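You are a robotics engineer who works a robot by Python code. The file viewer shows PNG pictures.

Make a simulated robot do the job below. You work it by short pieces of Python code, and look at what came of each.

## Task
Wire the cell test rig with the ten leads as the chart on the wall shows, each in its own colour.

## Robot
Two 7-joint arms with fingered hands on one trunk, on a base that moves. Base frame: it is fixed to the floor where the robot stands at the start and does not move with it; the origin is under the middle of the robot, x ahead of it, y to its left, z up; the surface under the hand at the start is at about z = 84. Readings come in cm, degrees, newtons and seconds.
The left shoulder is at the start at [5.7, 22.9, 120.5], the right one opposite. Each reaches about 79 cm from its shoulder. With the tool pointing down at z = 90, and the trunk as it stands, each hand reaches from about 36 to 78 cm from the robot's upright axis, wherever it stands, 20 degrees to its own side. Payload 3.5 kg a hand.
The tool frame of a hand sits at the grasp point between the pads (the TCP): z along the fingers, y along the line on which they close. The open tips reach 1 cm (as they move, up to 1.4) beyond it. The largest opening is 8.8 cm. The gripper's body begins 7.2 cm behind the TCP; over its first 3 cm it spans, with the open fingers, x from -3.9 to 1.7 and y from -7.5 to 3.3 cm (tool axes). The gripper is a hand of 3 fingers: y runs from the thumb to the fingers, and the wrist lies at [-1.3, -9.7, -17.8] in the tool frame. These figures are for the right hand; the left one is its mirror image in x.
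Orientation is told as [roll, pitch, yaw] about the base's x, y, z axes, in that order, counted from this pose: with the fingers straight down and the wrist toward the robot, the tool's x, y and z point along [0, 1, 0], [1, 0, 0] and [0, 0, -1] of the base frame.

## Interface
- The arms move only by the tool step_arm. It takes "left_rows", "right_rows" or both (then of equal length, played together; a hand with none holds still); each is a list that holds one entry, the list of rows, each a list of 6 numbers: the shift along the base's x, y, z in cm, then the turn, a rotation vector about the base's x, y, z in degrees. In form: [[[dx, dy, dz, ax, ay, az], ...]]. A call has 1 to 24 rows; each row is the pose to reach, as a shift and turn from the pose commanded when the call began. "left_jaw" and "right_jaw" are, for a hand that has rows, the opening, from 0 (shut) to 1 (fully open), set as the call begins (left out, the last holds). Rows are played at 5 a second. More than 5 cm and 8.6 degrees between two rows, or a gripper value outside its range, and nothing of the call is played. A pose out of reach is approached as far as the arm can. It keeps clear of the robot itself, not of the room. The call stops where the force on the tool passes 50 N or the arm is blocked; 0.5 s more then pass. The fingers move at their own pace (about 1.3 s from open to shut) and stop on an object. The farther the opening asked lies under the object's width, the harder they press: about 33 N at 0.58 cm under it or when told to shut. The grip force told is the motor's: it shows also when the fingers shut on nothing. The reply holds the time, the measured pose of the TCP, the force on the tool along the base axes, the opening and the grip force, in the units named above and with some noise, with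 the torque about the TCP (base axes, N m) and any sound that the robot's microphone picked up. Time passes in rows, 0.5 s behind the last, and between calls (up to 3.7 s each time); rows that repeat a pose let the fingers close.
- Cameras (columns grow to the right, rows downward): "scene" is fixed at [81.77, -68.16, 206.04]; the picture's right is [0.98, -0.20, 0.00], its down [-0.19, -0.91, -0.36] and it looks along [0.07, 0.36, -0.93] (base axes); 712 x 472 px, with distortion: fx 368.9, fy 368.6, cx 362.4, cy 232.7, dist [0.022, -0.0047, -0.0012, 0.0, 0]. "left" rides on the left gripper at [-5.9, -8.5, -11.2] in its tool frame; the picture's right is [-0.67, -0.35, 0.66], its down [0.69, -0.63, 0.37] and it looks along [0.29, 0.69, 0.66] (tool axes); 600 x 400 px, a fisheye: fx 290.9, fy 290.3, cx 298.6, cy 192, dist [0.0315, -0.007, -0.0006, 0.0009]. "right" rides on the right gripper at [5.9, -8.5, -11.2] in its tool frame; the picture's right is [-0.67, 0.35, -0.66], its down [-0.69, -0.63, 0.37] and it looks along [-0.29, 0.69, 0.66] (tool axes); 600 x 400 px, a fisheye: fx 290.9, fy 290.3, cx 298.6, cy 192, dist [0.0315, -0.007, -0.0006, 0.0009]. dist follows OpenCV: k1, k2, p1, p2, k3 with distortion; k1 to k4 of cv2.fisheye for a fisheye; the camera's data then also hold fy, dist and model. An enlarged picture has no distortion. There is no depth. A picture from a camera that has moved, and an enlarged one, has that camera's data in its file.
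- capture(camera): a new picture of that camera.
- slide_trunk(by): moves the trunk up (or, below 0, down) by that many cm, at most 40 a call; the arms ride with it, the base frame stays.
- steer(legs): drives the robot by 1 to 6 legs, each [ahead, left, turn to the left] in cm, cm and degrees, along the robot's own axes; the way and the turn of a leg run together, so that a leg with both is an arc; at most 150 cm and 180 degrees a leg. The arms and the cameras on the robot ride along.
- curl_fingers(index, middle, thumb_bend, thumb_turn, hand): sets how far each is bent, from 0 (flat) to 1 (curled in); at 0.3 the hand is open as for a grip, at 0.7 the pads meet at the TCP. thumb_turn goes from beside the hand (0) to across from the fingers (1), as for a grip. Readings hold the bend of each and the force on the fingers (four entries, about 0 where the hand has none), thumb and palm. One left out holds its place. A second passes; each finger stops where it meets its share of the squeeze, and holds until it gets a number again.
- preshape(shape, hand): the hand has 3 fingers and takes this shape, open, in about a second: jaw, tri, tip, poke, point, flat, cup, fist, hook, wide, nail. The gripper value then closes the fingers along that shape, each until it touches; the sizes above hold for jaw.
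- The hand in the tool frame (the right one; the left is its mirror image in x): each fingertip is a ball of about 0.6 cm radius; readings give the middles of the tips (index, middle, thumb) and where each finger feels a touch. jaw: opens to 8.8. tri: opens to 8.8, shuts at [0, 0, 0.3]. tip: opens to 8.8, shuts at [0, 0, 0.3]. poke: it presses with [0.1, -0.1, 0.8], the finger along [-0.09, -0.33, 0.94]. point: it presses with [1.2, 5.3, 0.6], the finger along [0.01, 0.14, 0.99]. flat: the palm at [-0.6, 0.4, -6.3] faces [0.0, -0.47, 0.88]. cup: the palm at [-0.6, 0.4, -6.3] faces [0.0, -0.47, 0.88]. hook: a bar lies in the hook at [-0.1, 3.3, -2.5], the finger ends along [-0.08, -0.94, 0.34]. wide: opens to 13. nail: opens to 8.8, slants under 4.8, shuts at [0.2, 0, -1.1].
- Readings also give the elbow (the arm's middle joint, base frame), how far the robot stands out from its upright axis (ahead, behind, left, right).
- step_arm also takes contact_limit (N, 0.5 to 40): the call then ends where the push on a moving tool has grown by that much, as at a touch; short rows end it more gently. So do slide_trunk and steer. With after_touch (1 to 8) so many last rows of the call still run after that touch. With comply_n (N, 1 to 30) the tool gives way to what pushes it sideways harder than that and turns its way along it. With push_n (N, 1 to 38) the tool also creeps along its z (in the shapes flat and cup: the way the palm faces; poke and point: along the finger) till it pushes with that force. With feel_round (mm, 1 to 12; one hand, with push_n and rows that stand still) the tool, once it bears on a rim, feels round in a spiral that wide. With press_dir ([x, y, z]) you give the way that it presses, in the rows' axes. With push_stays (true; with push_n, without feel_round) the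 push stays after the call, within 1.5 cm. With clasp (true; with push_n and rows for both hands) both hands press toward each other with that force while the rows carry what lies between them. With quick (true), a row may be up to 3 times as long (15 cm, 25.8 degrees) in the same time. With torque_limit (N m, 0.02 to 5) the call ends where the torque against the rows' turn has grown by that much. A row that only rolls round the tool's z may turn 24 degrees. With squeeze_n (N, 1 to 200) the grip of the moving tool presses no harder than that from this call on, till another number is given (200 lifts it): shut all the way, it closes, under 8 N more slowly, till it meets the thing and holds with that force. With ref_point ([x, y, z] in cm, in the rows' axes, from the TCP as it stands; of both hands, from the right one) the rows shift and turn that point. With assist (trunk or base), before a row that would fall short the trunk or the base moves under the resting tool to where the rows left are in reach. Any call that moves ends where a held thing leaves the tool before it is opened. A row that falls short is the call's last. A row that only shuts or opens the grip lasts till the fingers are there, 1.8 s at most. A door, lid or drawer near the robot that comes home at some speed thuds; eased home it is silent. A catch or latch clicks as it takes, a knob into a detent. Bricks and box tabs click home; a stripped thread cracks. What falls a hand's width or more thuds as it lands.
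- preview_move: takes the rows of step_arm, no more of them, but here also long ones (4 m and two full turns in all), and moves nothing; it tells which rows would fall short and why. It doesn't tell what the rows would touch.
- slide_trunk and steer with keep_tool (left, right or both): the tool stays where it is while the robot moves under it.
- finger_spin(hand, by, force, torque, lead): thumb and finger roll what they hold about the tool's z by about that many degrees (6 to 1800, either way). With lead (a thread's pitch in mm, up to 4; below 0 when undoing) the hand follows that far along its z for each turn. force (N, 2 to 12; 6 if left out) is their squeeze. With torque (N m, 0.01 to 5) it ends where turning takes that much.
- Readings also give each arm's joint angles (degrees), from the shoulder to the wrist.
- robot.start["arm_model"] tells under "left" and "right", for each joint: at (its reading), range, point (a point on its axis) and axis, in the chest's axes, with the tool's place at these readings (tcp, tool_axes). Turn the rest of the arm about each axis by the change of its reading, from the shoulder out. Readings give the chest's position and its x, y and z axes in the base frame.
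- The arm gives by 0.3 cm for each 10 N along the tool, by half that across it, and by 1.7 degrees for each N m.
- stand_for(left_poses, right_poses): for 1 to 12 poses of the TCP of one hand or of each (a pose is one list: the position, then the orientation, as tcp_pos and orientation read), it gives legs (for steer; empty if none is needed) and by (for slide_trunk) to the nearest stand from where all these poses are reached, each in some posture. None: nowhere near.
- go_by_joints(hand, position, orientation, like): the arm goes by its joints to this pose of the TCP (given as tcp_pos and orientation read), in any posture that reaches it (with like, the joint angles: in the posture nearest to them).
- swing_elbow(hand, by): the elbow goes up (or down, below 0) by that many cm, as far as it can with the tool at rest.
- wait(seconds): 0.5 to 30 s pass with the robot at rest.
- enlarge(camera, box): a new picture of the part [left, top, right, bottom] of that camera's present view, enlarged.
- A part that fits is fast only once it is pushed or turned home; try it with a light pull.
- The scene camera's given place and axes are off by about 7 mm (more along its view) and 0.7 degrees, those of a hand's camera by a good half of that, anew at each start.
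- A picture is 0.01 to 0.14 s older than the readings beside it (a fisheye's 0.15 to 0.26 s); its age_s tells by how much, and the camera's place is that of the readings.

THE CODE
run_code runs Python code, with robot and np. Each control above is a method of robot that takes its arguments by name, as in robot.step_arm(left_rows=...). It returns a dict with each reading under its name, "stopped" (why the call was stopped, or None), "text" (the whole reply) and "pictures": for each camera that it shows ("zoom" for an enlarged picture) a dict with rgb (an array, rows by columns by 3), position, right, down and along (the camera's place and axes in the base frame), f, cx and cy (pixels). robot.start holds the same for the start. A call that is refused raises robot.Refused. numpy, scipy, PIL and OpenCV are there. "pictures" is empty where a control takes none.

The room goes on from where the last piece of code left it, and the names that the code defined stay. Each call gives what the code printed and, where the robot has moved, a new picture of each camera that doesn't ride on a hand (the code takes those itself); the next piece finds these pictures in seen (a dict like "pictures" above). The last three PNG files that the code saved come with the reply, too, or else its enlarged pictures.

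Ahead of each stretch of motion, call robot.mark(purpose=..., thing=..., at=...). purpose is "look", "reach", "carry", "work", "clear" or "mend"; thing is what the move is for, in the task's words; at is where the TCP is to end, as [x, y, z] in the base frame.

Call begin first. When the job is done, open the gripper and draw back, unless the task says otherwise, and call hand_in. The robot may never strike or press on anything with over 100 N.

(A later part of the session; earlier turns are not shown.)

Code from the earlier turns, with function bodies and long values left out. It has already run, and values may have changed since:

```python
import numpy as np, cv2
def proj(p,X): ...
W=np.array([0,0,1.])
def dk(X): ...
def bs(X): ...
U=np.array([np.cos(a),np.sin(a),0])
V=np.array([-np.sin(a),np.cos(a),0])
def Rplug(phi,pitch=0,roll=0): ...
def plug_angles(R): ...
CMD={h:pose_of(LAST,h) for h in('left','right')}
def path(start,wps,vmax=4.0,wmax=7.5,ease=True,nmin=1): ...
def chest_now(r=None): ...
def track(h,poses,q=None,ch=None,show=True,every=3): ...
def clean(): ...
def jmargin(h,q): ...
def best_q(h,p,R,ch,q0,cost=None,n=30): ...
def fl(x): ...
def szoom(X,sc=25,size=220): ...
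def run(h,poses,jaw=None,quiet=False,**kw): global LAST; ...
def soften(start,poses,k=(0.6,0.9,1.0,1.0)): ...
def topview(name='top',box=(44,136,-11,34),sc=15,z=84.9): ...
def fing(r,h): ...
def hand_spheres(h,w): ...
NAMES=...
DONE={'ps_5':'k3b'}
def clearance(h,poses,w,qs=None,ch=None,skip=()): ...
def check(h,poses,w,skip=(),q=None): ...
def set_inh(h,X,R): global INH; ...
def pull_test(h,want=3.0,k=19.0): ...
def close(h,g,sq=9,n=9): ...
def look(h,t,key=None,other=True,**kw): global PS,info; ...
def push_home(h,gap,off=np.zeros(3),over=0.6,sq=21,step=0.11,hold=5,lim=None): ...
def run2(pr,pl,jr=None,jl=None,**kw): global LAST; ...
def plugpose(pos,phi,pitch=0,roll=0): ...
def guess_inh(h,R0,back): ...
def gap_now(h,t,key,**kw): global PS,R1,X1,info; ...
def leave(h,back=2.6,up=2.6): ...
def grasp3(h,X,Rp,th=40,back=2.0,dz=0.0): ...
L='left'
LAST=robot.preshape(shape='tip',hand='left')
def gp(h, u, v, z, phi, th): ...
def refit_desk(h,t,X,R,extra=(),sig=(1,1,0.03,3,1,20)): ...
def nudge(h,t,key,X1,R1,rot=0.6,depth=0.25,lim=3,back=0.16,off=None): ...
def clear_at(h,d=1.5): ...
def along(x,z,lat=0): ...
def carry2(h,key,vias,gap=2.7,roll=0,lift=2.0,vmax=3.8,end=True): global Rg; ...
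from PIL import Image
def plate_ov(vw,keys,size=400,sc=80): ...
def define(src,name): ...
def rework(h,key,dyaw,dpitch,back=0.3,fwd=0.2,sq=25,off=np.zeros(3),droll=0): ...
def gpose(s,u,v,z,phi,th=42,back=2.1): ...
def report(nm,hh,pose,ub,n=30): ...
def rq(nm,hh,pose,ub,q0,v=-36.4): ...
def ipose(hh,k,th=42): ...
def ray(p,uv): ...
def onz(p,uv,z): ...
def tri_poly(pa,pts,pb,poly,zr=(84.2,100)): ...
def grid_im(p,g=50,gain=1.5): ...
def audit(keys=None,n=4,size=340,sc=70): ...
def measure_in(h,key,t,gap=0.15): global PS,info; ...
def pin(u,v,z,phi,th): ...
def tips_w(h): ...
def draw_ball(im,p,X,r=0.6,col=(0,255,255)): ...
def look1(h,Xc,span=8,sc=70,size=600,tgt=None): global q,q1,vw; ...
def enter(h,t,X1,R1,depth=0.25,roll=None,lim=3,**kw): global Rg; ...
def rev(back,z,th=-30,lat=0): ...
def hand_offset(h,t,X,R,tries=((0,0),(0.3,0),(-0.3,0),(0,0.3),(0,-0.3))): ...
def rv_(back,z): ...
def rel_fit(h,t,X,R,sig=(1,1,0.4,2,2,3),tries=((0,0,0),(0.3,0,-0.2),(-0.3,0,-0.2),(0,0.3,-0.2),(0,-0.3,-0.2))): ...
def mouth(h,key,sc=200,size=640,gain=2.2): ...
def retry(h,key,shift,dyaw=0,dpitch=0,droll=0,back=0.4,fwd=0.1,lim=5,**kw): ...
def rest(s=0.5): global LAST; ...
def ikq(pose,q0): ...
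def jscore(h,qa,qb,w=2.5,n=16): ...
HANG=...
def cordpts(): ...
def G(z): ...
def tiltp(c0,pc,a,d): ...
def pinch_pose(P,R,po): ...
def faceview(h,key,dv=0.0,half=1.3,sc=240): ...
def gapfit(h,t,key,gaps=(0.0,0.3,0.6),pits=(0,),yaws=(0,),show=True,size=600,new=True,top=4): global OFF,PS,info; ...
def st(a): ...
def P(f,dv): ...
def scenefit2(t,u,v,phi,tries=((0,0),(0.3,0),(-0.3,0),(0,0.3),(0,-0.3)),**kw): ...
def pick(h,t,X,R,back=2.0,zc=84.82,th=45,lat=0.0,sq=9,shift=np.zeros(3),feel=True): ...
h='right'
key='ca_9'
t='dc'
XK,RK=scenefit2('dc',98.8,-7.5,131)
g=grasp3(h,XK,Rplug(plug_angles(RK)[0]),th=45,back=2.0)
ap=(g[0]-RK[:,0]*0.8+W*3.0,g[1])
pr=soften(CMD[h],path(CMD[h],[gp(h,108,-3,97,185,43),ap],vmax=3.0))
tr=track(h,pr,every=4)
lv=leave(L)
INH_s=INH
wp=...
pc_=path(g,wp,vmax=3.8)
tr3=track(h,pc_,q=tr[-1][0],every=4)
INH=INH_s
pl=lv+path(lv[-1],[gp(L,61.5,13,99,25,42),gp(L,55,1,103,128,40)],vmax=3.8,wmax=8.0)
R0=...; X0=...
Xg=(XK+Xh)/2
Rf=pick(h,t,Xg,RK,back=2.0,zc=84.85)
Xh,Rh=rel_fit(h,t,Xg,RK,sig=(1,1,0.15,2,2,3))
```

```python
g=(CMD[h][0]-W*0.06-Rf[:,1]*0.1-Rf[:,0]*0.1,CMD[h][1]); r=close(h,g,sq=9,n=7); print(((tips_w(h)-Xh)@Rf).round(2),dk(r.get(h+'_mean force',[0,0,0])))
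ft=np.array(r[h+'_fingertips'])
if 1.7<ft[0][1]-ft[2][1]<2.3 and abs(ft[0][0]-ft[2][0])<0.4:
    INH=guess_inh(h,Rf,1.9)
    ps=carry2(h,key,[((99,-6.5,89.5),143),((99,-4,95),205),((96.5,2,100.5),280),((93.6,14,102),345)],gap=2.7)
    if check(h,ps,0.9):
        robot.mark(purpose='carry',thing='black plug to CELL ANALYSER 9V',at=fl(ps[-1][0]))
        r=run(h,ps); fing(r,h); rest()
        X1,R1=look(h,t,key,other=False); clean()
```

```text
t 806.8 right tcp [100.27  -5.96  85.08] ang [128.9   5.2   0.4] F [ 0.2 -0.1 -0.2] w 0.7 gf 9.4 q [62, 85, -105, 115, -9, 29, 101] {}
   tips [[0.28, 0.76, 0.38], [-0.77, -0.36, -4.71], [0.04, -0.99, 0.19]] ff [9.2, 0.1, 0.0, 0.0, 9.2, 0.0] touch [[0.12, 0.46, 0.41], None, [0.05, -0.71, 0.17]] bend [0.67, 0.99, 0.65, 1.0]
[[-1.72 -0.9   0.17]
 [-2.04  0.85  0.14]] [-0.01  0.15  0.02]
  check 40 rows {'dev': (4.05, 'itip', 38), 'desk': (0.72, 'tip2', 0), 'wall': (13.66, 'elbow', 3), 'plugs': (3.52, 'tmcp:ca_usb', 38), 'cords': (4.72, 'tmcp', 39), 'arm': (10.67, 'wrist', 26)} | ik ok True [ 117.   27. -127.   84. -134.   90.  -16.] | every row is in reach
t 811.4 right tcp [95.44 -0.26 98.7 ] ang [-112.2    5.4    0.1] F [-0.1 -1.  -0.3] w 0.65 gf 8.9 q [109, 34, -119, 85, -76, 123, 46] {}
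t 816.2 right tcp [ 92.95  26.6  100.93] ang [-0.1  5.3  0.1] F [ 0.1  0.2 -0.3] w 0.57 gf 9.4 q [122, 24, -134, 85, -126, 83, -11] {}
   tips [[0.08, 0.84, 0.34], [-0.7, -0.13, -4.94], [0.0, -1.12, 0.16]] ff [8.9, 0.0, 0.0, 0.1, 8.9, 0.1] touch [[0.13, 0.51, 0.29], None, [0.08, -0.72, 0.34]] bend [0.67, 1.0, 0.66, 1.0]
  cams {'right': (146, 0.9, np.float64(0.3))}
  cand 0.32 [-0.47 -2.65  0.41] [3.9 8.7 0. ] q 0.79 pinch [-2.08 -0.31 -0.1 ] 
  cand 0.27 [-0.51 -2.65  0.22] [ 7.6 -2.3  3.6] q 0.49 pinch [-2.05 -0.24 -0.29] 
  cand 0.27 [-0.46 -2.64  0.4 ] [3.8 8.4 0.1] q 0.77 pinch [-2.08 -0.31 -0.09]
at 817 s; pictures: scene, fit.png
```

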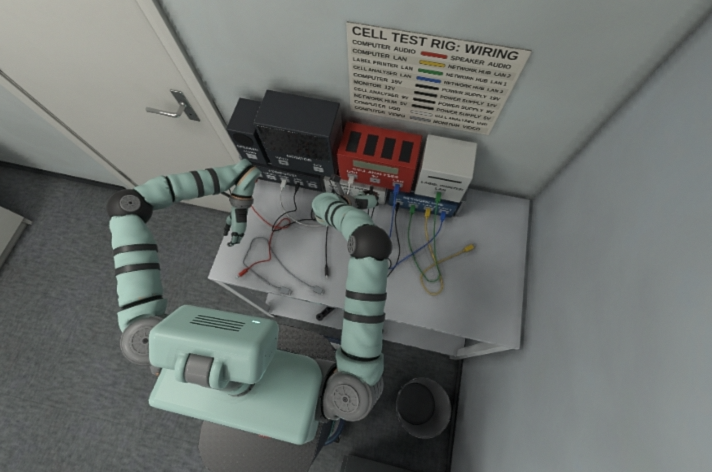

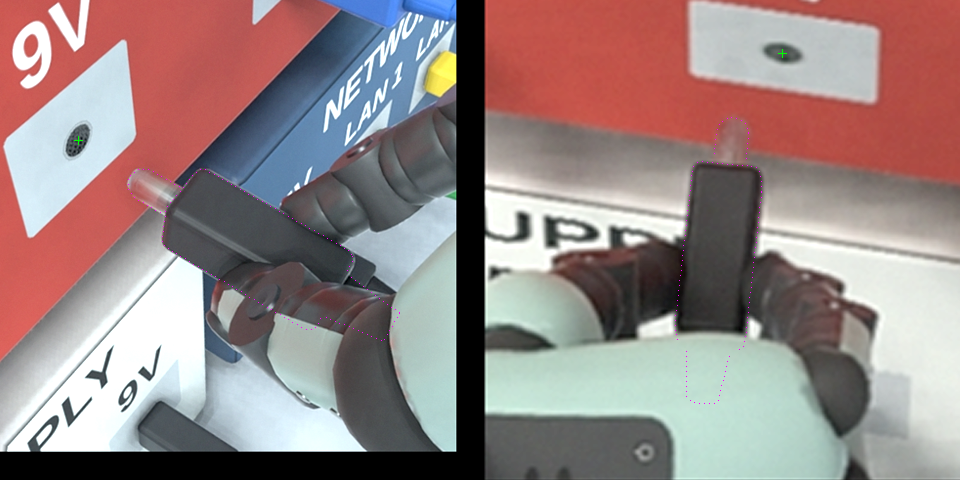

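```python
r=enter(h,t,X1,R1,depth=0.35); rest(); print(dk(LAST.get(h+'_mean force',[0,0,0])))
g_=gap_now(h,t,key); print(g_); a=Image.open('fit.png').copy(); clear_at(h,0.9); faceview(h,key); a.save('a.png'); clean()
```

```text
t 819.7 right tcp [ 93.43  28.26 100.88] ang [-3.8 -3.5 -0.4] F [ 0.7 -1.8  0.4] w 0.46 gf 8.2 q [118, 23, -130, 71, -119, 88, -30] {}
  !! stopped/off stopped in row 12 (right hand): the force on the tool changed by as much as was asked; the commanded pose now lies on the row's line, as far along as the tool got 0.34 0.3
   tips [[0.08, 0.84, 0.34], [-0.7, -0.13, -4.94], [0.09, -1.11, 0.21]] ff [9.4, 0.0, 0.0, 0.0, 9.0, 0.1] touch [[0.03, 0.5, 0.43], None, [0.03, -0.66, 0.24]] bend [0.66, 1.0, 0.66, 1.0]
[ 0.4  -2.82 -0.13]
  cams {'right': (145, 1.0, np.float64(0.25))}
  cand 0.28 [ 0.32 -0.94  0.04] [-3.4  1.8  4.7] q 0.76 pinch [-2.01  0.1  -0.03] 
  cand 0.19 [ 0.31 -0.94  0.05] [-2.9  2.2  4.3] q 0.77 pinch [-2.01  0.11 -0.03] 
  tip offset [0.36 0.01 0.08]
0.9371265644410366
  clear [('ttip', np.float64(1.41)), ('itip', np.float64(1.51)), ('cam', np.float64(1.77)), ('tip2', np.float64(1.86))] (3.01, 'tmcp:ca_usb', 0)
  view dir [ 0.51  0.31 -0.8 ] mouth [0.67 0.67]
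at 820 s; pictures: scene, fit.png, a.png
```

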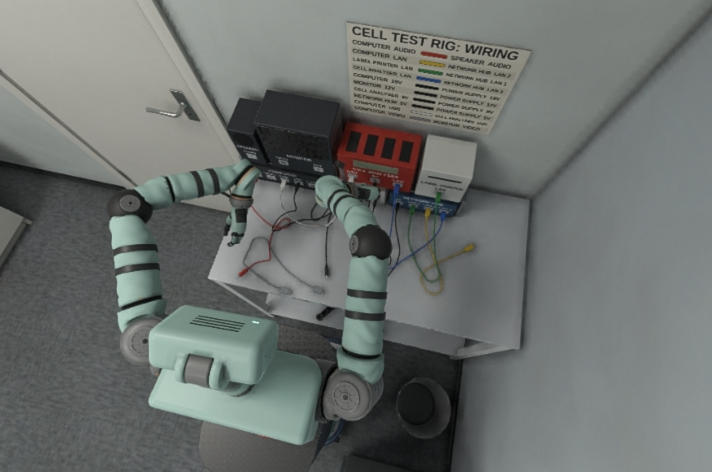

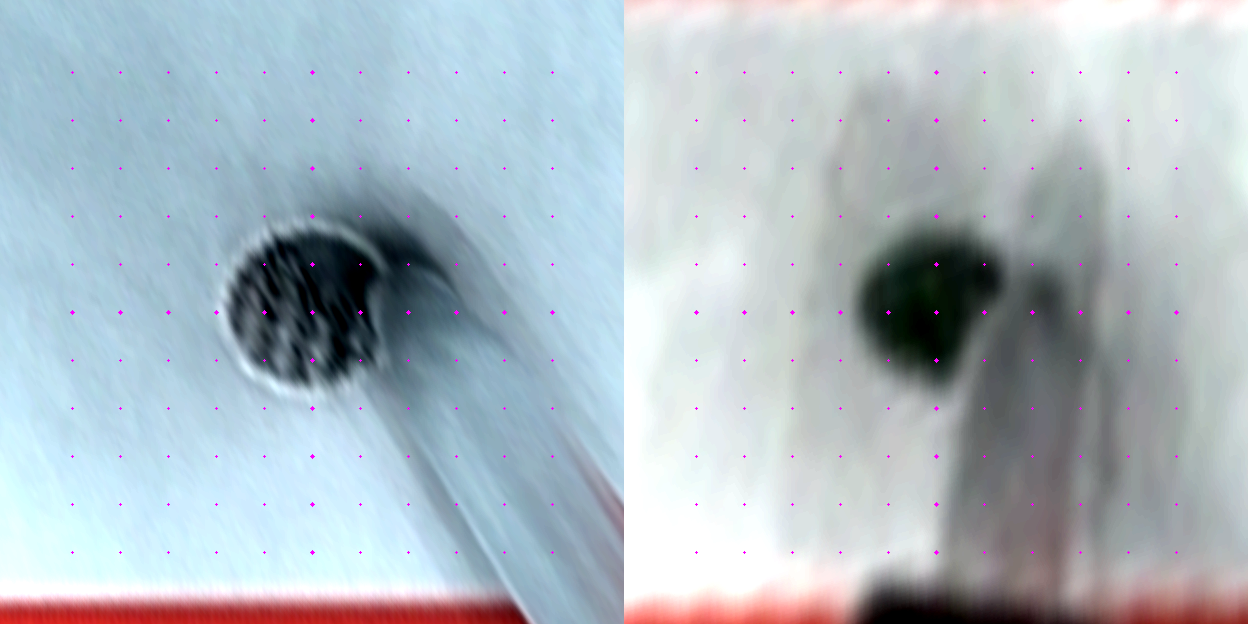

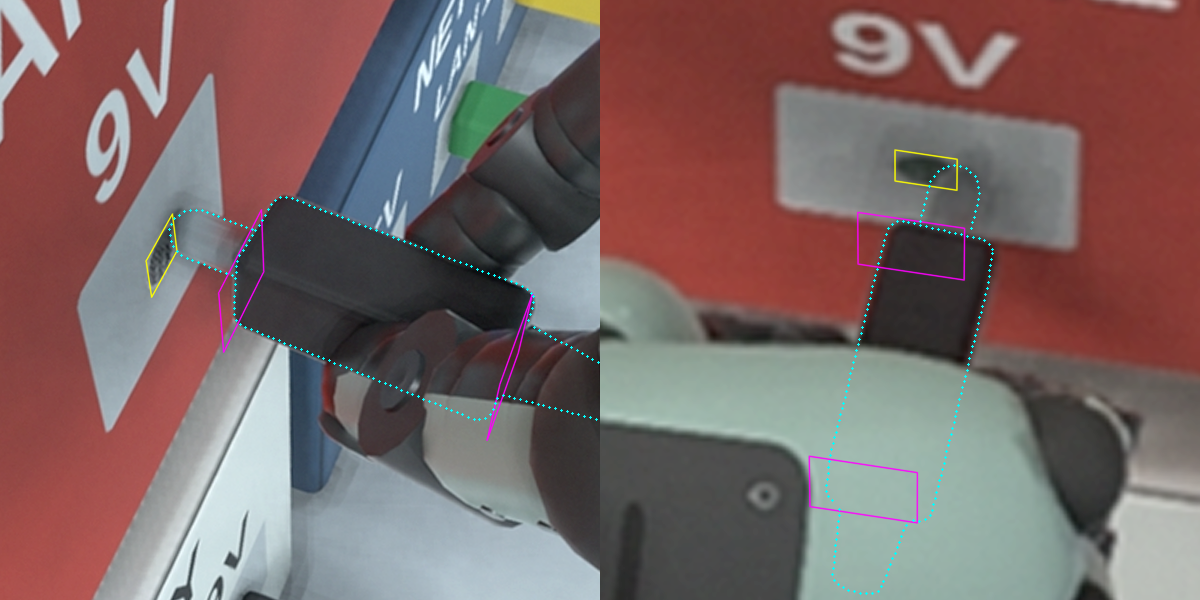

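```python
r=nudge(h,t,key,X1,R1,rot=0.5,depth=0.25,lim=3.2,back=0.25,off=(0.34,0,0.1)); rest(); print(dk(LAST.get(h+'_mean force',[0,0,0])))
g_=gap_now(h,t,key); print(g_); a=Image.open('fit.png').copy(); faceview(h,key); a.save('a.png'); clean()
```

```text
t 823.0 right tcp [ 92.99  28.38 100.77] ang [-2.3 -4.7 -0.5] F [ 0.2 -2.5 -0.6] w 0.65 gf 9.1 q [118, 23, -129, 71, -118, 88, -32] {}
  !! stopped/off stopped in row 7 (right hand): the force on the tool changed by as much as was asked; the commanded pose now lies on the row's line, as far along as the tool got 0.23 0.2
   tips [[0.19, 0.8, 0.26], [-0.7, -0.13, -4.94], [-0.17, -1.15, 0.25]] ff [9.0, 0.0, 0.0, 0.0, 9.4, 0.0] touch [[-0.07, 0.48, 0.35], None, [-0.03, -0.79, 0.35]] bend [0.68, 1.0, 0.66, 1.0]
[-0.42 -2.56  0.07]
  cams {'right': (145, 1.0, np.float64(0.2))}
  cand 0.58 [-0.48 -0.93 -0.12] [ 3.8 -0.8  1.7] q 0.74 pinch [-1.89  0.01 -0.08] 
  cand 0.38 [-0.49 -0.93 -0.1 ] [4.7 0.3 1.4] q 0.73 pinch [-1.89  0.03 -0.05] 
  tip offset [-0.54  0.02 -0.13]
0.927546032869194
  view dir [ 0.53  0.3  -0.79] mouth [0.67 0.67]
at 823 s; pictures: scene, fit.png, a.png
```

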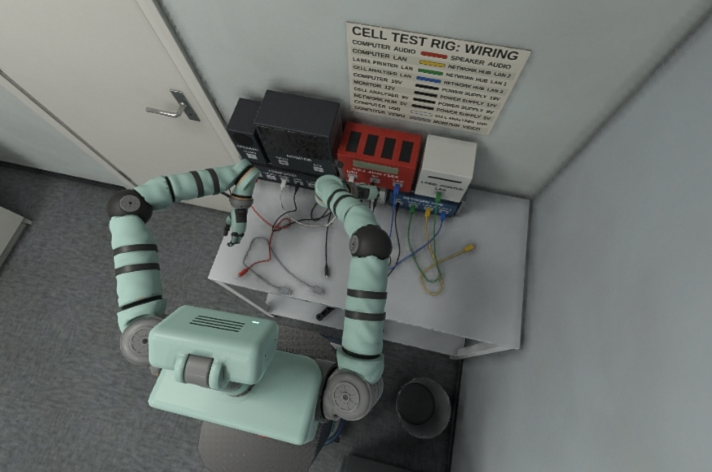

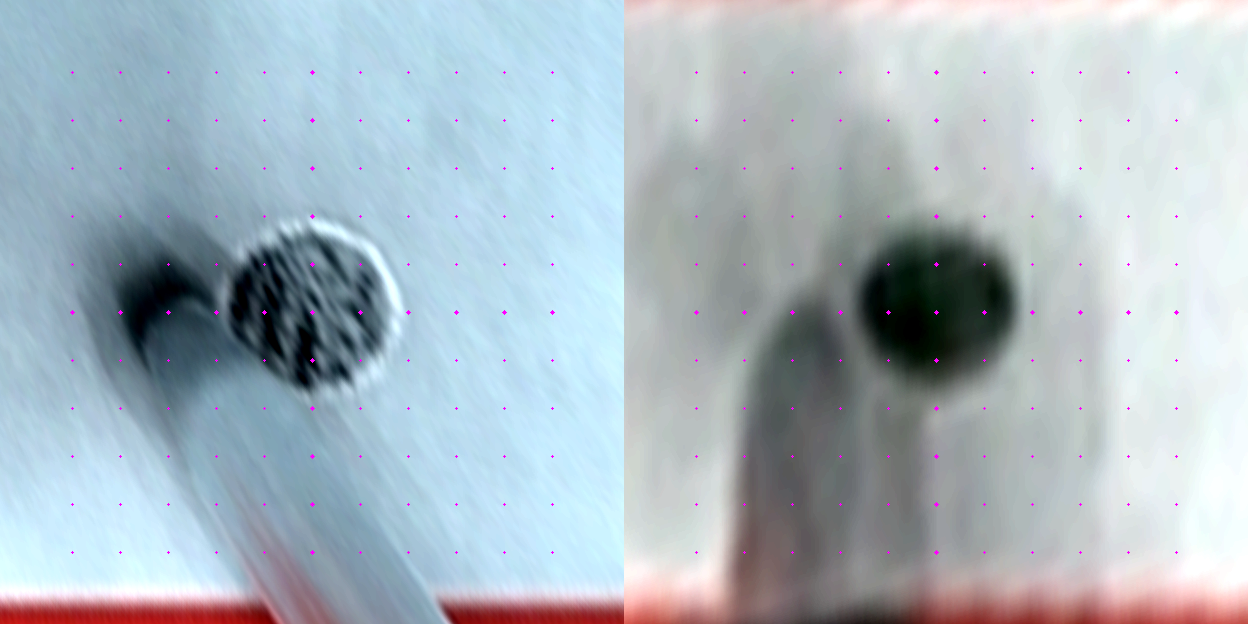

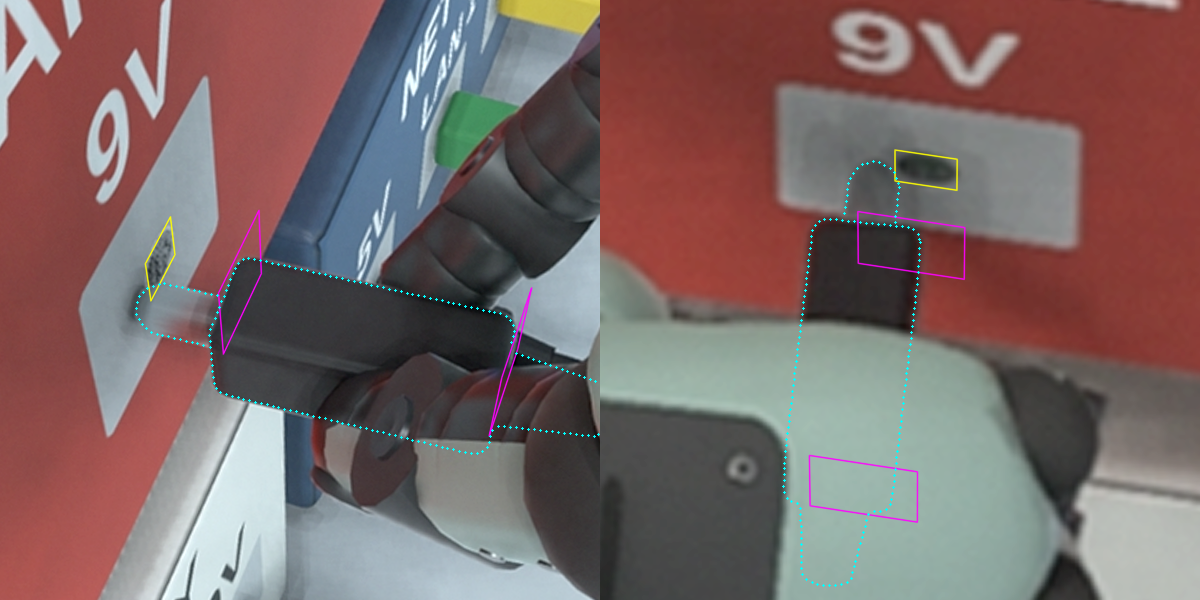

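```python
c0=CMD[h]
ps=[(c0[0]+V*a+U*b+W*c_,c0[1]) for a,b,c_ in((-0.2,0.02,0),(-0.38,0.15,0.04),(-0.4,0.3,0.08),(-0.4,0.36,0.1),(-0.4,0.36,0.1),(-0.4,0.36,0.1))]
r=run(h,ps,jaw=0,squeeze_n=6); fing(r,h); rest()
set_inh(h,X1+U*0.4+W*0.1-V*0.25,R1)
g_=gap_now(h,t,key,ax=np.arange(-0.3,0.31,0.1)); print(g_); clean()
```

```text
t 824.7 right tcp [ 93.53  28.09 100.95] ang [-2.3 -4.7 -0.5] F [-0.2  0.4  0.8] w 0.52 gf 6.0 q [118, 24, -129, 73, -118, 87, -31] {}
   tips [[0.12, 0.79, 0.38], [-0.7, -0.13, -4.94], [0.17, -1.23, 0.33]] ff [6.2, 0.1, 0.1, 0.0, 6.2, 0.1] touch [[0.09, 0.6, 0.37], None, [0.18, -0.76, 0.28]] bend [0.66, 1.0, 0.66, 1.0]
  cams {'right': (146, 1.0, np.float64(0.25))}
  cand 0.61 [ 0.25 -1.08  0.03] [-4.4  0.6  4.9] q 0.78 pinch [-2.05  0.15 -0.11] 
  cand 0.39 [ 0.24 -1.08  0.03] [-4.2  1.   4.9] q 0.77 pinch [-2.05  0.16 -0.11] 
  tip offset [ 0.32 -0.13  0.04]
1.0813363486210292
at 825 s; pictures: scene, fit.png
```

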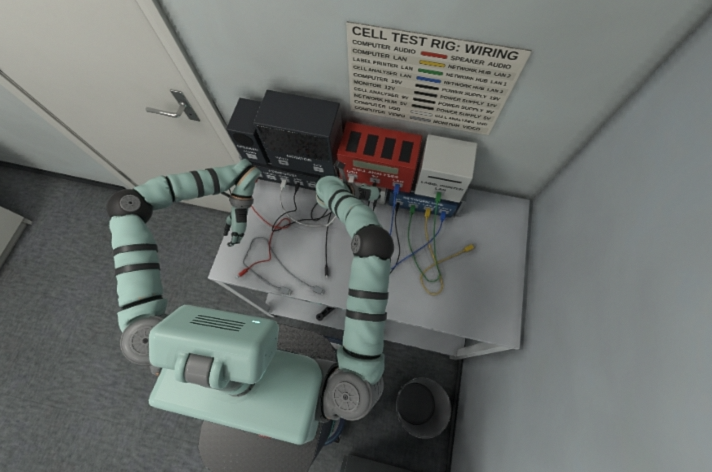

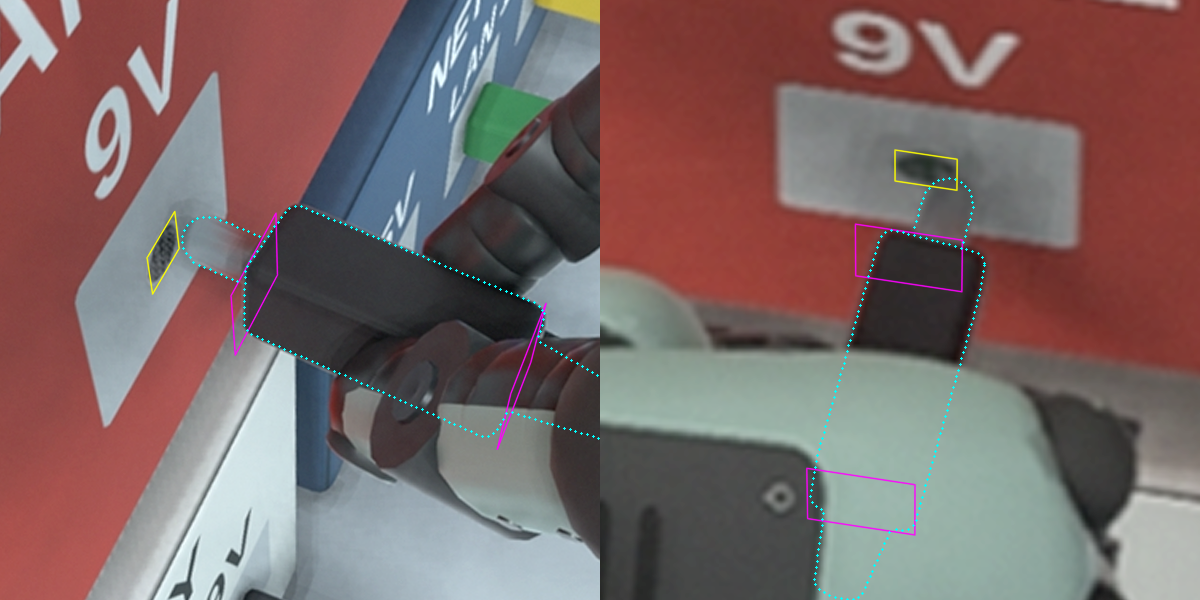

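```python
r=nudge(h,t,key,X1,R1,rot=0.8,depth=0.45,lim=3.0,back=0.02,off=(0.28,0,0.03)); rest(); print(dk(LAST.get(h+'_mean force',[0,0,0])))
g_=gap_now(h,t,key); print(g_); a=Image.open('fit.png').copy(); faceview(h,key); a.save('a.png'); clean()
```

```text
t 828.0 right tcp [ 93.38  28.54 100.82] ang [ 1.3 -5.2 -0.1] F [ 1.2 -0.5  0.6] w 0.45 gf 6.2 q [118, 25, -129, 74, -119, 84, -32] {}
   tips [[0.12, 0.79, 0.38], [-0.7, -0.13, -4.94], [0.06, -1.2, 0.27]] ff [6.6, 0.0, 0.0, 0.0, 6.0, 0.0] touch [[0.08, 0.52, 0.41], None, [-0.03, -0.73, 0.31]] bend [0.66, 1.0, 0.66, 1.0]
[ 0.54 -1.11  0.03]
  cams {'right': (138, 1.0, np.float64(0.21))}
  cand 0.67 [ 0.01 -0.85 -0.01] [2.1 0.5 2.7] q 0.77 pinch [-1.88  0.23 -0.09] 
  cand 0.48 [-0.   -0.85  0.02] [3.1 2.1 4.6] q 0.75 pinch [-1.88  0.24 -0.07] 
  tip offset [-0.02  0.1  -0.01]
0.8523858623243531
  view dir [ 0.5   0.32 -0.81] mouth [0.67 0.67]
at 829 s; pictures: scene, fit.png, a.png
```

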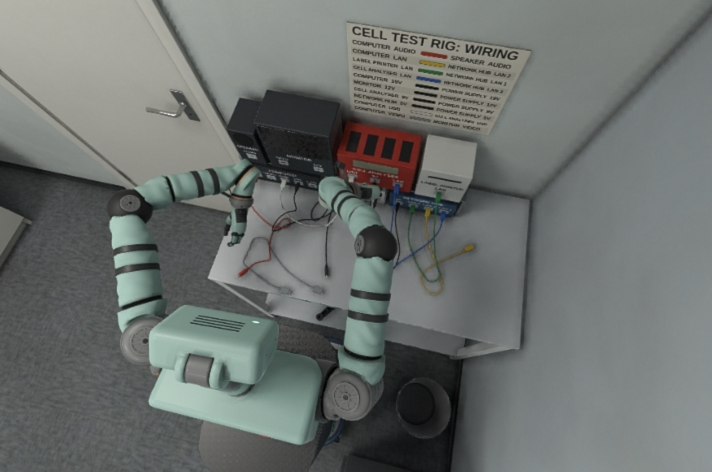

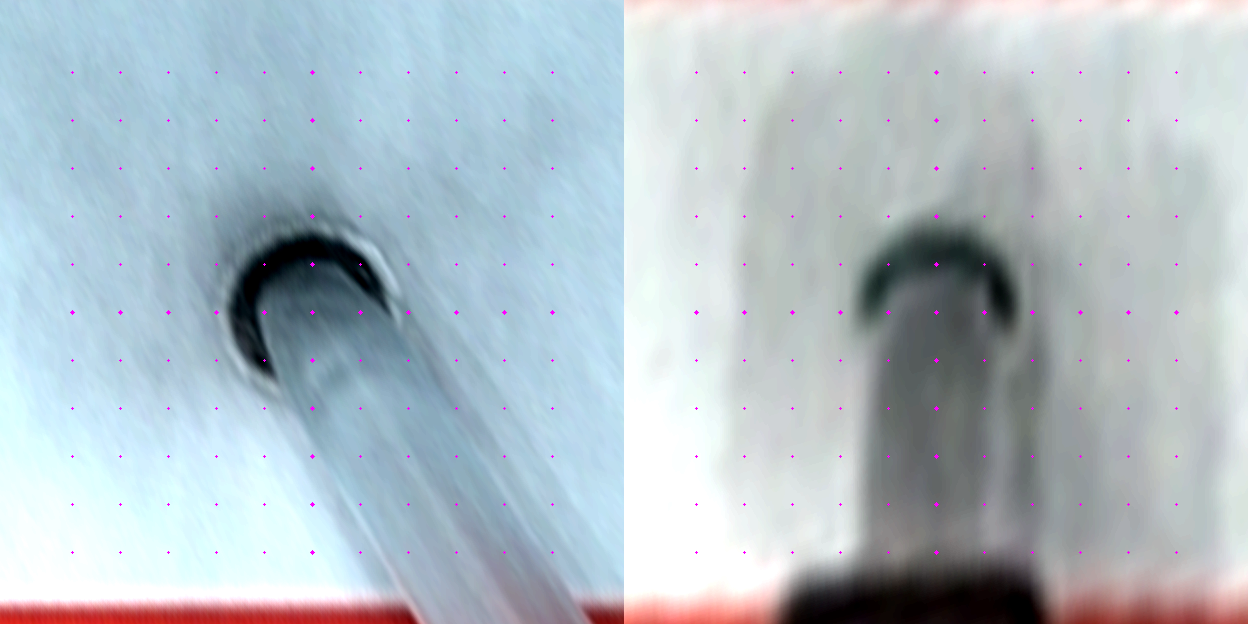

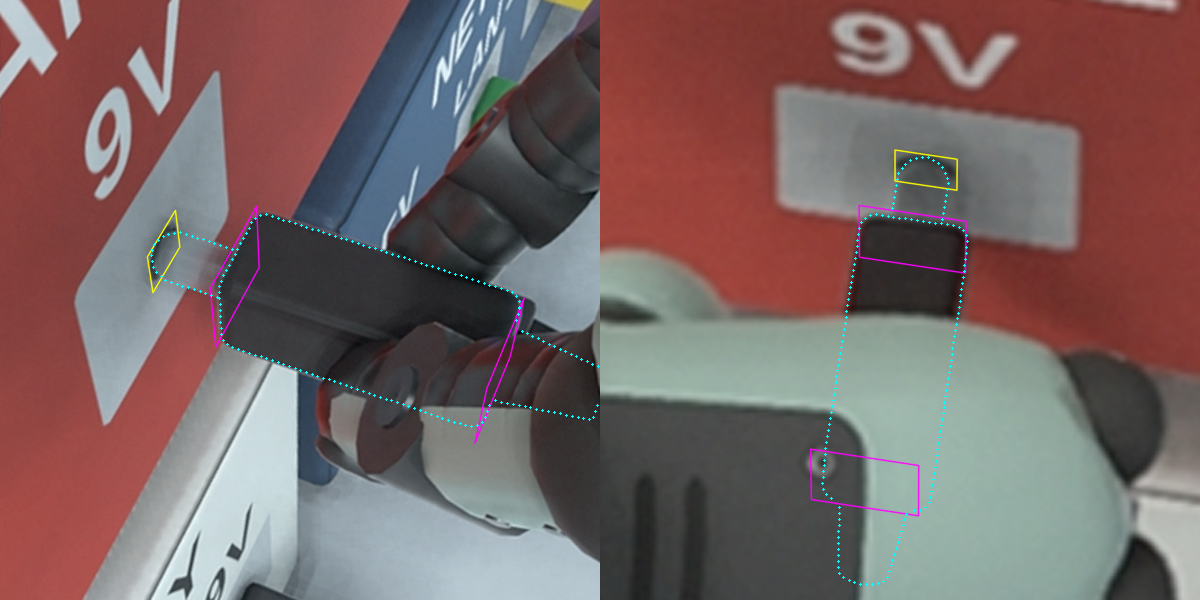

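```python
c0=CMD[h]; clear_at(h,1.0)
r=run(h,[(c0[0]+V*x-U*x*0.2,c0[1]) for x in(0.08,0.16,0.22)],jaw=0,squeeze_n=9,quiet=True)
r=push_home(h,0.72,off=-U*0.04,over=0.55,sq=21); print(r.get('heard'))
X_,R_=gapfit(h,t,key,gaps=(0.0,0.25,0.5),pits=(0,),yaws=(0,))
```

```text
clear [('itip', np.float64(1.15)), ('ttip', np.float64(1.23)), ('idip', np.float64(1.53)), ('tip2', np.float64(1.73))] (3.04, 'tmcp:ca_usb', 0)
t 833.1 right tcp [ 93.33  29.63 101.05] ang [ 1.1 -5.4 -0.2] F [  0.8 -14.3  -0.3] w 0.42 gf 20.7 q [116, 24, -129, 68, -118, 84, -36] {'heard': 'snap'}
   tips [[0.12, 0.79, 0.38], [-0.7, -0.13, -4.94], [-0.16, -0.82, 0.26]] ff [20.9, 0.1, 0.0, 0.0, 21.0, 0.0] touch [[0.1, 0.62, 0.4], None, [-0.08, -0.6, 0.16]] bend [0.66, 1.0, 0.66, 1.0]
   mean [  0.62 -13.86  -1.2 ]
snap
   [ 0.01 -0.01  0.02] [ 3.3 -0.7  2. ] 0.89 at mouth [0.01 0.   0.02]
   [ 0.01 -0.01  0.02] [ 3.3 -0.7  1.9] 0.88 at mouth [0.01 0.   0.02]
   [ 0.02 -0.61  0.01] [ 4.9 -0.1 -0. ] 0.25 at mouth [-0.03 -0.    0.01]
   off [ 0.16 -0.04  0.  ] pinch in plug frame [[-1.55, -0.96, 0.05], [-1.78, 0.66, -0.07]]
at 833 s; pictures: scene, fit.png
```

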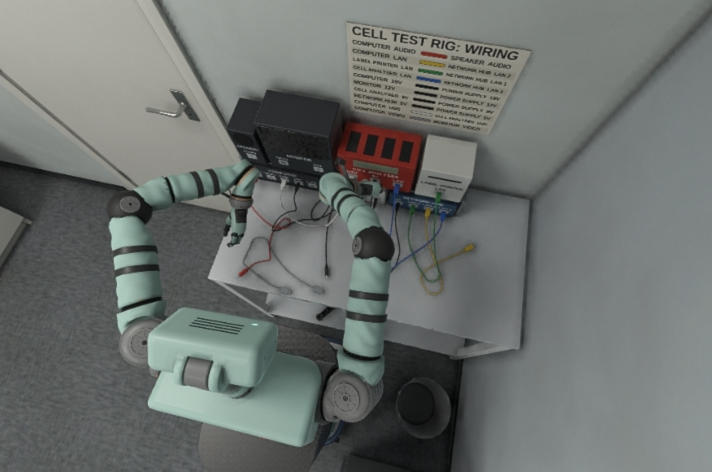

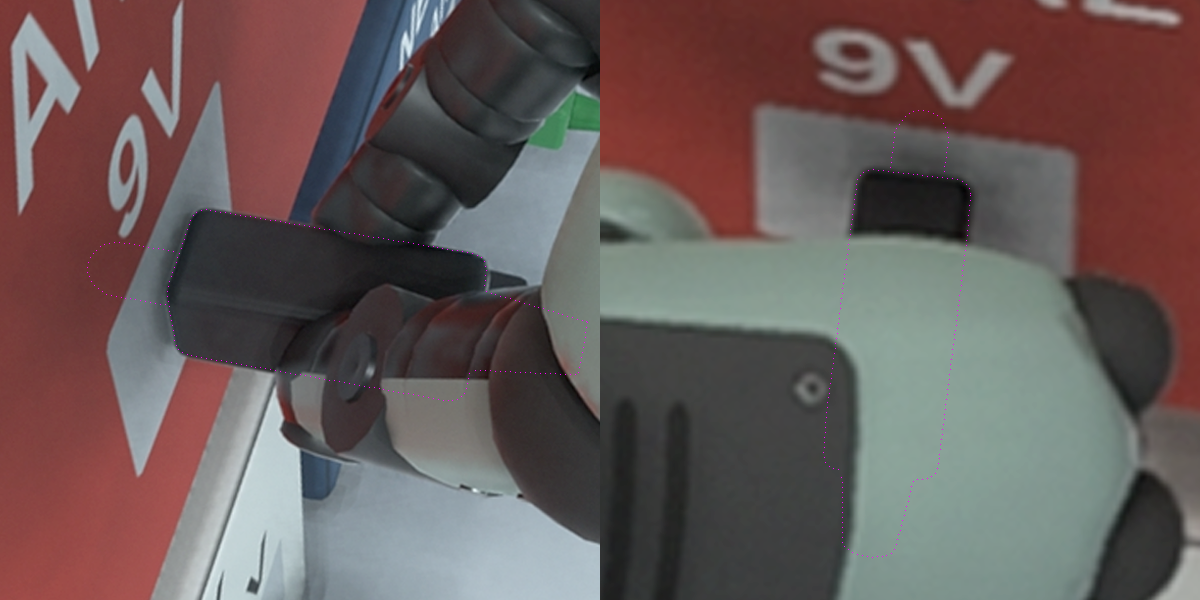

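```python
r=pull_test(h,want=2.5,k=18); X_,R_=gapfit(h,t,key,gaps=(0.0,0.2),pits=(0,),yaws=(0,),show=False)
DONE['ca_9']='k4b'
HANG['k4']=[(93.2,27.4,100.6),(93.5,24,98.5),(94.5,19,93.5),(96,14,89),(97,10,85.7)]
XY,RY=scenefit2('lan',130.3,22,310)
ch=chest_now()
for ph in (310,322,335,345,360):
  for th in (35,45,55):
    P=dk(XY-RY[:,0]*1.7); pose=gp(h,P[0],P[1],84.9,ph,th)
    q_,ok=best_q(h,*pose,ch,np.array([100,45,-125,60,-110,110,-10.]))
    res=clearance(h,[pose],2.8,[q_]); print(ph,th,ok,q_.round(0),jmargin(h,q_).min().round(0),{k:v[:2] for k,v in res.items() if k in('dev','plugs','cords')})
clean()
```

```text
t 834.4 right tcp [ 93.25  29.3  100.91] ang [ 1.3 -5.3 -0.1] F [-1.1  0.8 -0.1] w 0.41 gf 20.8 q [117, 24, -129, 71, -119, 84, -34] {}
   pull 0.91 [-0.32  0.76 -0.45]
   [-0.01 -0.   -0.02] [ 1.6 -0.1  2.7] 0.71 at mouth [-0.01  0.   -0.02]
   [-0.01 -0.   -0.02] [ 1.6 -0.1  2.7] 0.71 at mouth [-0.01  0.   -0.02]
   off [ 0.19  0.04 -0.01] pinch in plug frame [[-1.78, -0.96, -0.04], [-1.81, 0.79, 0.07]]
  scene fit [130.37  22.21  84.82] [-49.6  -0.1   0.9] 0.8 
310 35 True [  80.   45. -115.   44. -131.   95.  -31.] 32.0 {'dev': (2.57, 'cam'), 'plugs': (0.63, 'fore:lp_lan'), 'cords': (-2.54, 'fore')}
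310 45 True [  81.   44. -120.   50. -136.   95.  -16.] 27.0 {'dev': (4.06, 'cam'), 'plugs': (2.82, 'fore:lp_lan'), 'cords': (-3.45, 'flange')}
310 55 True [  80.   41. -125.   51. -141.   96.   -5.] 22.0 {'dev': (5.47, 'cam'), 'plugs': (3.16, 'cam:lp_lan'), 'cords': (-3.03, 'flange')}
322 35 True [  82.   52. -117.   60. -136.   87.  -25.] 28.0 {'dev': (4.23, 'cam'), 'plugs': (3.69, 'fore:lp_lan'), 'cords': (-1.51, 'flange')}
322 45 True [  84.   50. -124.   64. -142.   86.  -10.] 22.0 {'dev': (6.06, 'cam'), 'plugs': (3.64, 'cam:lp_lan'), 'cords': (-2.78, 'flange')}
322 55 True [  84.   47. -129.   65. -148.   88.    4.] 16.0 {'dev': (7.79, 'cam'), 'plugs': (4.45, 'cam:lp_lan'), 'cords': (-3.57, 'flange')}
335 35 True [  85.   57. -121.   71. -141.   77.  -21.] 23.0 {'dev': (6.23, 'cam'), 'plugs': (4.09, 'cam:lp_lan'), 'cords': (-0.15, 'flange')}
335 45 True [  86.   55. -129.   75. -149.   76.   -4.] 15.0 {'dev': (8.34, 'cam'), 'plugs': (5.01, 'cam:lp_lan'), 'cords': (-1.13, 'flange')}
335 55 True [  87.   52. -136.   76. -156.   78.   12.] 8.0 {'dev': (9.39, 'ttip'), 'plugs': (6.58, 'cam:lp_lan'), 'cords': (-2.16, 'flange')}
345 35 True [  86.   61. -124.   76. -147.   69.  -19.] 17.0 {'dev': (7.85, 'cam'), 'plugs': (4.94, 'cam:lp_lan'), 'cords': (0.98, 'flange')}
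345 45 True [  88.   59. -133.   80. -156.   68.    1.] 8.0 {'dev': (9.67, 'ttip'), 'plugs': (6.51, 'cam:lp_lan'), 'cords': (0.12, 'flange')}
345 55 False [  90.   52. -144.   80. -161.   70.   20.] 3.0 {'dev': (9.67, 'ttip'), 'plugs': (8.16, 'tmcp:hub_3'), 'cords': (-0.92, 'flange')}
360 35 True [  87.   66. -127.   82. -156.   57.  -16.] 8.0 {'dev': (10.14, 'ttip'), 'plugs': (6.94, 'cam:lp_lan'), 'cords': (2.92, 'flange')}
360 45 False [  93.   60. -144.   82. -161.   53.    9.] 3.0 {'dev': (10.14, 'ttip'), 'plugs': (8.8, 'tip2:hub_3'), 'cords': (2.29, 'flange')}
360 55 False [  92.   57. -144.   80. -161.   56.   15.] 3.0 {'dev': (10.15, 'ttip'), 'plugs': (8.93, 'tip2:hub_3'), 'cords': (1.26, 'flange')}
at 834 s; pictures: scene, fit.png
```

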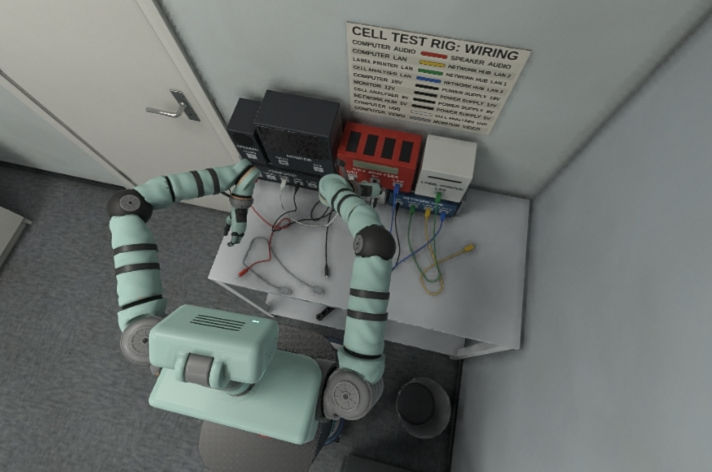

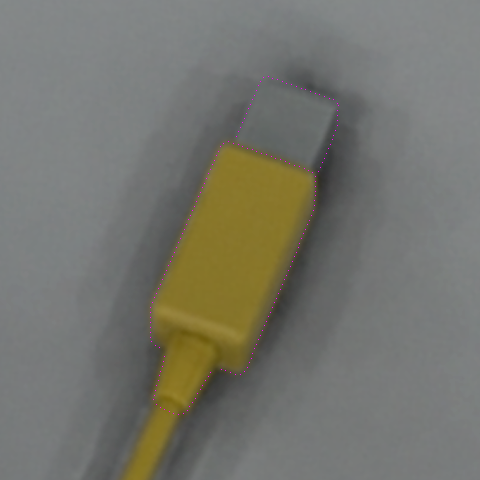

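```python
for ph in (318,326,334):
  for th in (15,22,29):
    P=dk(XY-RY[:,0]*1.6); pose=gp(h,P[0],P[1],84.9,ph,th)
    q_,ok=best_q(h,*pose,ch,np.array([100,45,-125,60,-110,110,-10.]))
    res=clearance(h,[pose],2.8,[q_]); print(ph,th,ok,q_.round(0),jmargin(h,q_).min().round(0),{k:v[:2] for k,v in res.items() if k in('dev','plugs','cords')})
print(list(zip(NAMES,hand_spheres(h,2.5).round(1).tolist())))
p=szoom(bs([118,14,88]),sc=28,size=800); a=p['rgb'].astype(float); im=np.clip((a/255)**0.7*290,0,255).astype(np.uint8).copy()
for P in HANG['green']:
    x,y=proj(p,bs(P))[0]; cv2.circle(im,(int(x),int(y)),3,(255,0,255),-1)
Image.fromarray(im).save('z.png'); clean()
```

```text
318 15 True [  77.   42. -107.   28. -124.   97.  -65.] 26.0 {'dev': (0.22, 'cam'), 'plugs': (-0.47, 'wrist:lp_lan'), 'cords': (-0.31, 'wrist')}
318 22 True [  79.   47. -110.   42. -127.   94.  -50.] 37.0 {'dev': (1.39, 'cam'), 'plugs': (0.16, 'fore:lp_lan'), 'cords': (-1.1, 'wrist')}
318 29 True [  81.   49. -114.   50. -130.   91.  -37.] 33.0 {'dev': (2.53, 'cam'), 'plugs': (1.38, 'fore:lp_lan'), 'cords': (-1.37, 'fore')}
326 15 True [  79.   49. -108.   42. -126.   92.  -61.] 38.0 {'dev': (0.94, 'cam'), 'plugs': (0.71, 'fore:lp_lan'), 'cords': (0.13, 'wrist')}
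326 22 True [  81.   52. -112.   52. -129.   88.  -47.] 35.0 {'dev': (2.2, 'cam'), 'plugs': (1.86, 'fore:lp_lan'), 'cords': (-0.07, 'fore')}
326 29 True [  82.   53. -115.   59. -133.   85.  -34.] 31.0 {'dev': (3.58, 'cam'), 'plugs': (3.3, 'fore:lp_lan'), 'cords': (-0.47, 'flange')}
334 15 True [  80.   53. -109.   51. -127.   86.  -60.] 37.0 {'dev': (1.74, 'cam'), 'plugs': (2.15, 'fore:lp_lan'), 'cords': (1.0, 'fore')}
334 22 True [  82.   56. -113.   59. -131.   82.  -46.] 33.0 {'dev': (3.23, 'cam'), 'plugs': (3.61, 'fore:lp_lan'), 'cords': (0.89, 'flange')}
334 29 True [  83.   57. -117.   66. -136.   79.  -33.] 28.0 {'dev': (4.73, 'cam'), 'plugs': (4.06, 'cam:lp_lan'), 'cords': (0.32, 'flange')}
[('itip', [0.0, 1.8, 0.3, 0.6]), ('idip', [0.2, 2.6, -0.9, 0.8]), ('ipip', [0.4, 2.7, -2.6, 0.8]), ('iprox', [0.6, 2.3, -4.0, 0.9]), ('imcp', [0.7, 2.3, -5.3, 1.1]), ('mpip', [-1.2, 2.3, -2.2, 0.8]), ('mdip', [-1.0, 0.8, -2.8, 0.7]), ('mmcp', [-1.5, 2.3, -5.3, 1.0]), ('ttip', [0.0, -1.8, 0.2, 0.6]), ('tip2', [0.0, -2.6, -1.0, 0.8]), ('tprox', [0.0, -2.8, -2.1, 0.9]), ('tmcp', [0.0, -3.4, -3.3, 1.2]), ('tmeta', [0.0, -3.2, -4.8, 1.6]), ('tbase', [0.0, -3.2, -6.3, 1.7]), ('palm1', [-0.5, 0.8, -6.8, 2.1]), ('palm2', [-1.0, -1.0, -8.3, 2.6]), ('palm3', [-1.1, -4.0, -10.5, 3.0]), ('flange', [-1.3, -6.4, -13.4, 4.3]), ('wrist', [-1.3, -9.7, -17.8, 4.8]), ('cam', [6.2, -9.2, -11.9, 1.9]), ('bracket', [3.5, -8.8, -13.3, 1.0])]
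at 834 s; pictures: z.png
```

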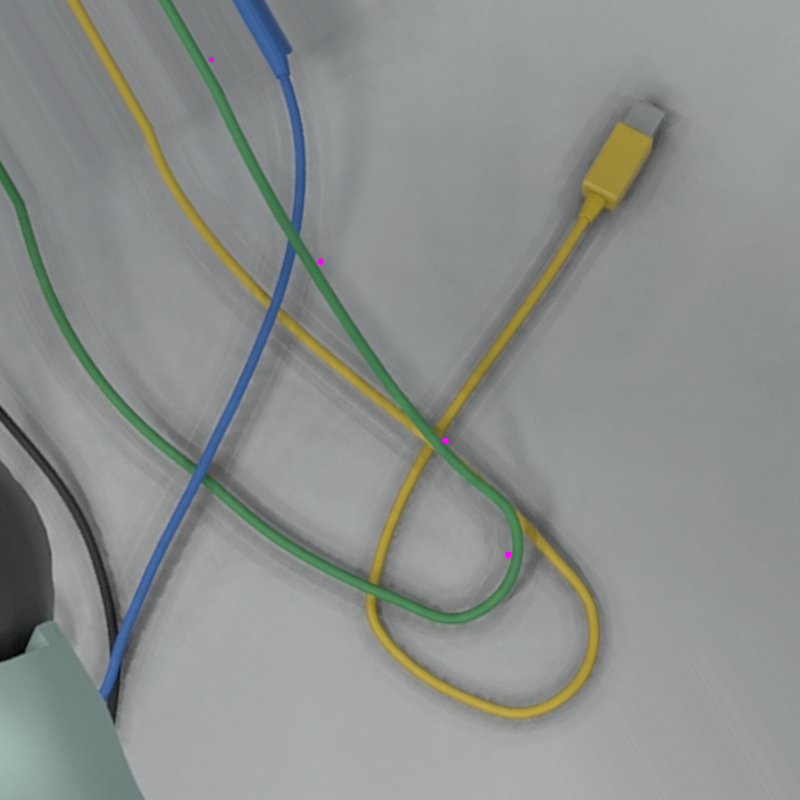

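```python
t='lan'; P=dk(XY-RY[:,0]*1.6); g=gp(h,P[0],P[1],84.9,333,25); ap=(g[0]+W*2.8+U*0.5-V*0.5,g[1])
lv=leave(h)
ps=soften(CMD[h],lv+path(lv[-1],[gp(h,98,18,107,355,34),gp(h,115,14,106,345,28),gp(h,128.5,17,96,335,25),ap],vmax=4.0))
if check(h,ps,2.5,skip=('ca_9',)):
    print(clearance(h,ps[5:],2.5,[x[0] for x in track(h,ps,show=False)][5:]))
    robot.mark(purpose='clear',thing='black plug in CELL ANALYSER 9V',at=fl(ps[6][0]))
    r=run(h,ps[:7],jaw=2.2,squeeze_n=9)
    robot.mark(purpose='reach',thing='yellow lead, free plug',at=fl(g[0]))
    r=run(h,ps[7:],jaw=2.75); rest()
    Xh,Rh=rel_fit(h,t,XY,RY,sig=(1,1,0.15,2,2,3)); look1(h,XY-RY[:,0]*1.5,span=8,sc=70); topview('tv',(72,140,-12,34),16)
```

```text
check 23 rows {'dev': (1.55, 'itip', 0), 'desk': (3.81, 'tip2', 21), 'wall': (15.15, 'itip', 0), 'plugs': (2.68, 'tmcp:ca_usb', 0), 'cords': (1.34, 'mdip', 0), 'arm': (14.78, 'wrist', 3)} | ik ok True [  86.   60. -115.   67. -134.   84.  -41.] | every row is in reach
{'dev': (4.23, 'cam', 17), 'desk': (3.81, 'tip2', 16), 'wall': (17.38, 'idip', 17), 'plugs': (4.23, 'ttip:ca_9', 0), 'cords': (2.77, 'flange', 17), 'arm': (15.79, 'wrist', 0)}
t 837.3 right tcp [ 95.88  20.16 106.75] ang [-2.3 -5.7  0.2] F [ 0.4 -0.  -0.1] w 2.1 gf 0.0 q [132, 36, -130, 99, -119, 91, -24] {}
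t 841.3 right tcp [129.71  20.69  87.82] ang [-26.6 -14.8   0.2] F [-0.2 -0.8 -0.3] w 2.47 gf 0.0 q [91, 59, -124, 68, -127, 79, -38] {}
  plug [129.93  22.16  84.92] [-49.3   0.4   1.2] q 0.92 tips in plug frame [[-0.24, -2.59, 2.7], [-1.71, 1.08, 2.66]]
at 842 s; pictures: scene, off.png, fit.png, tv.png
```

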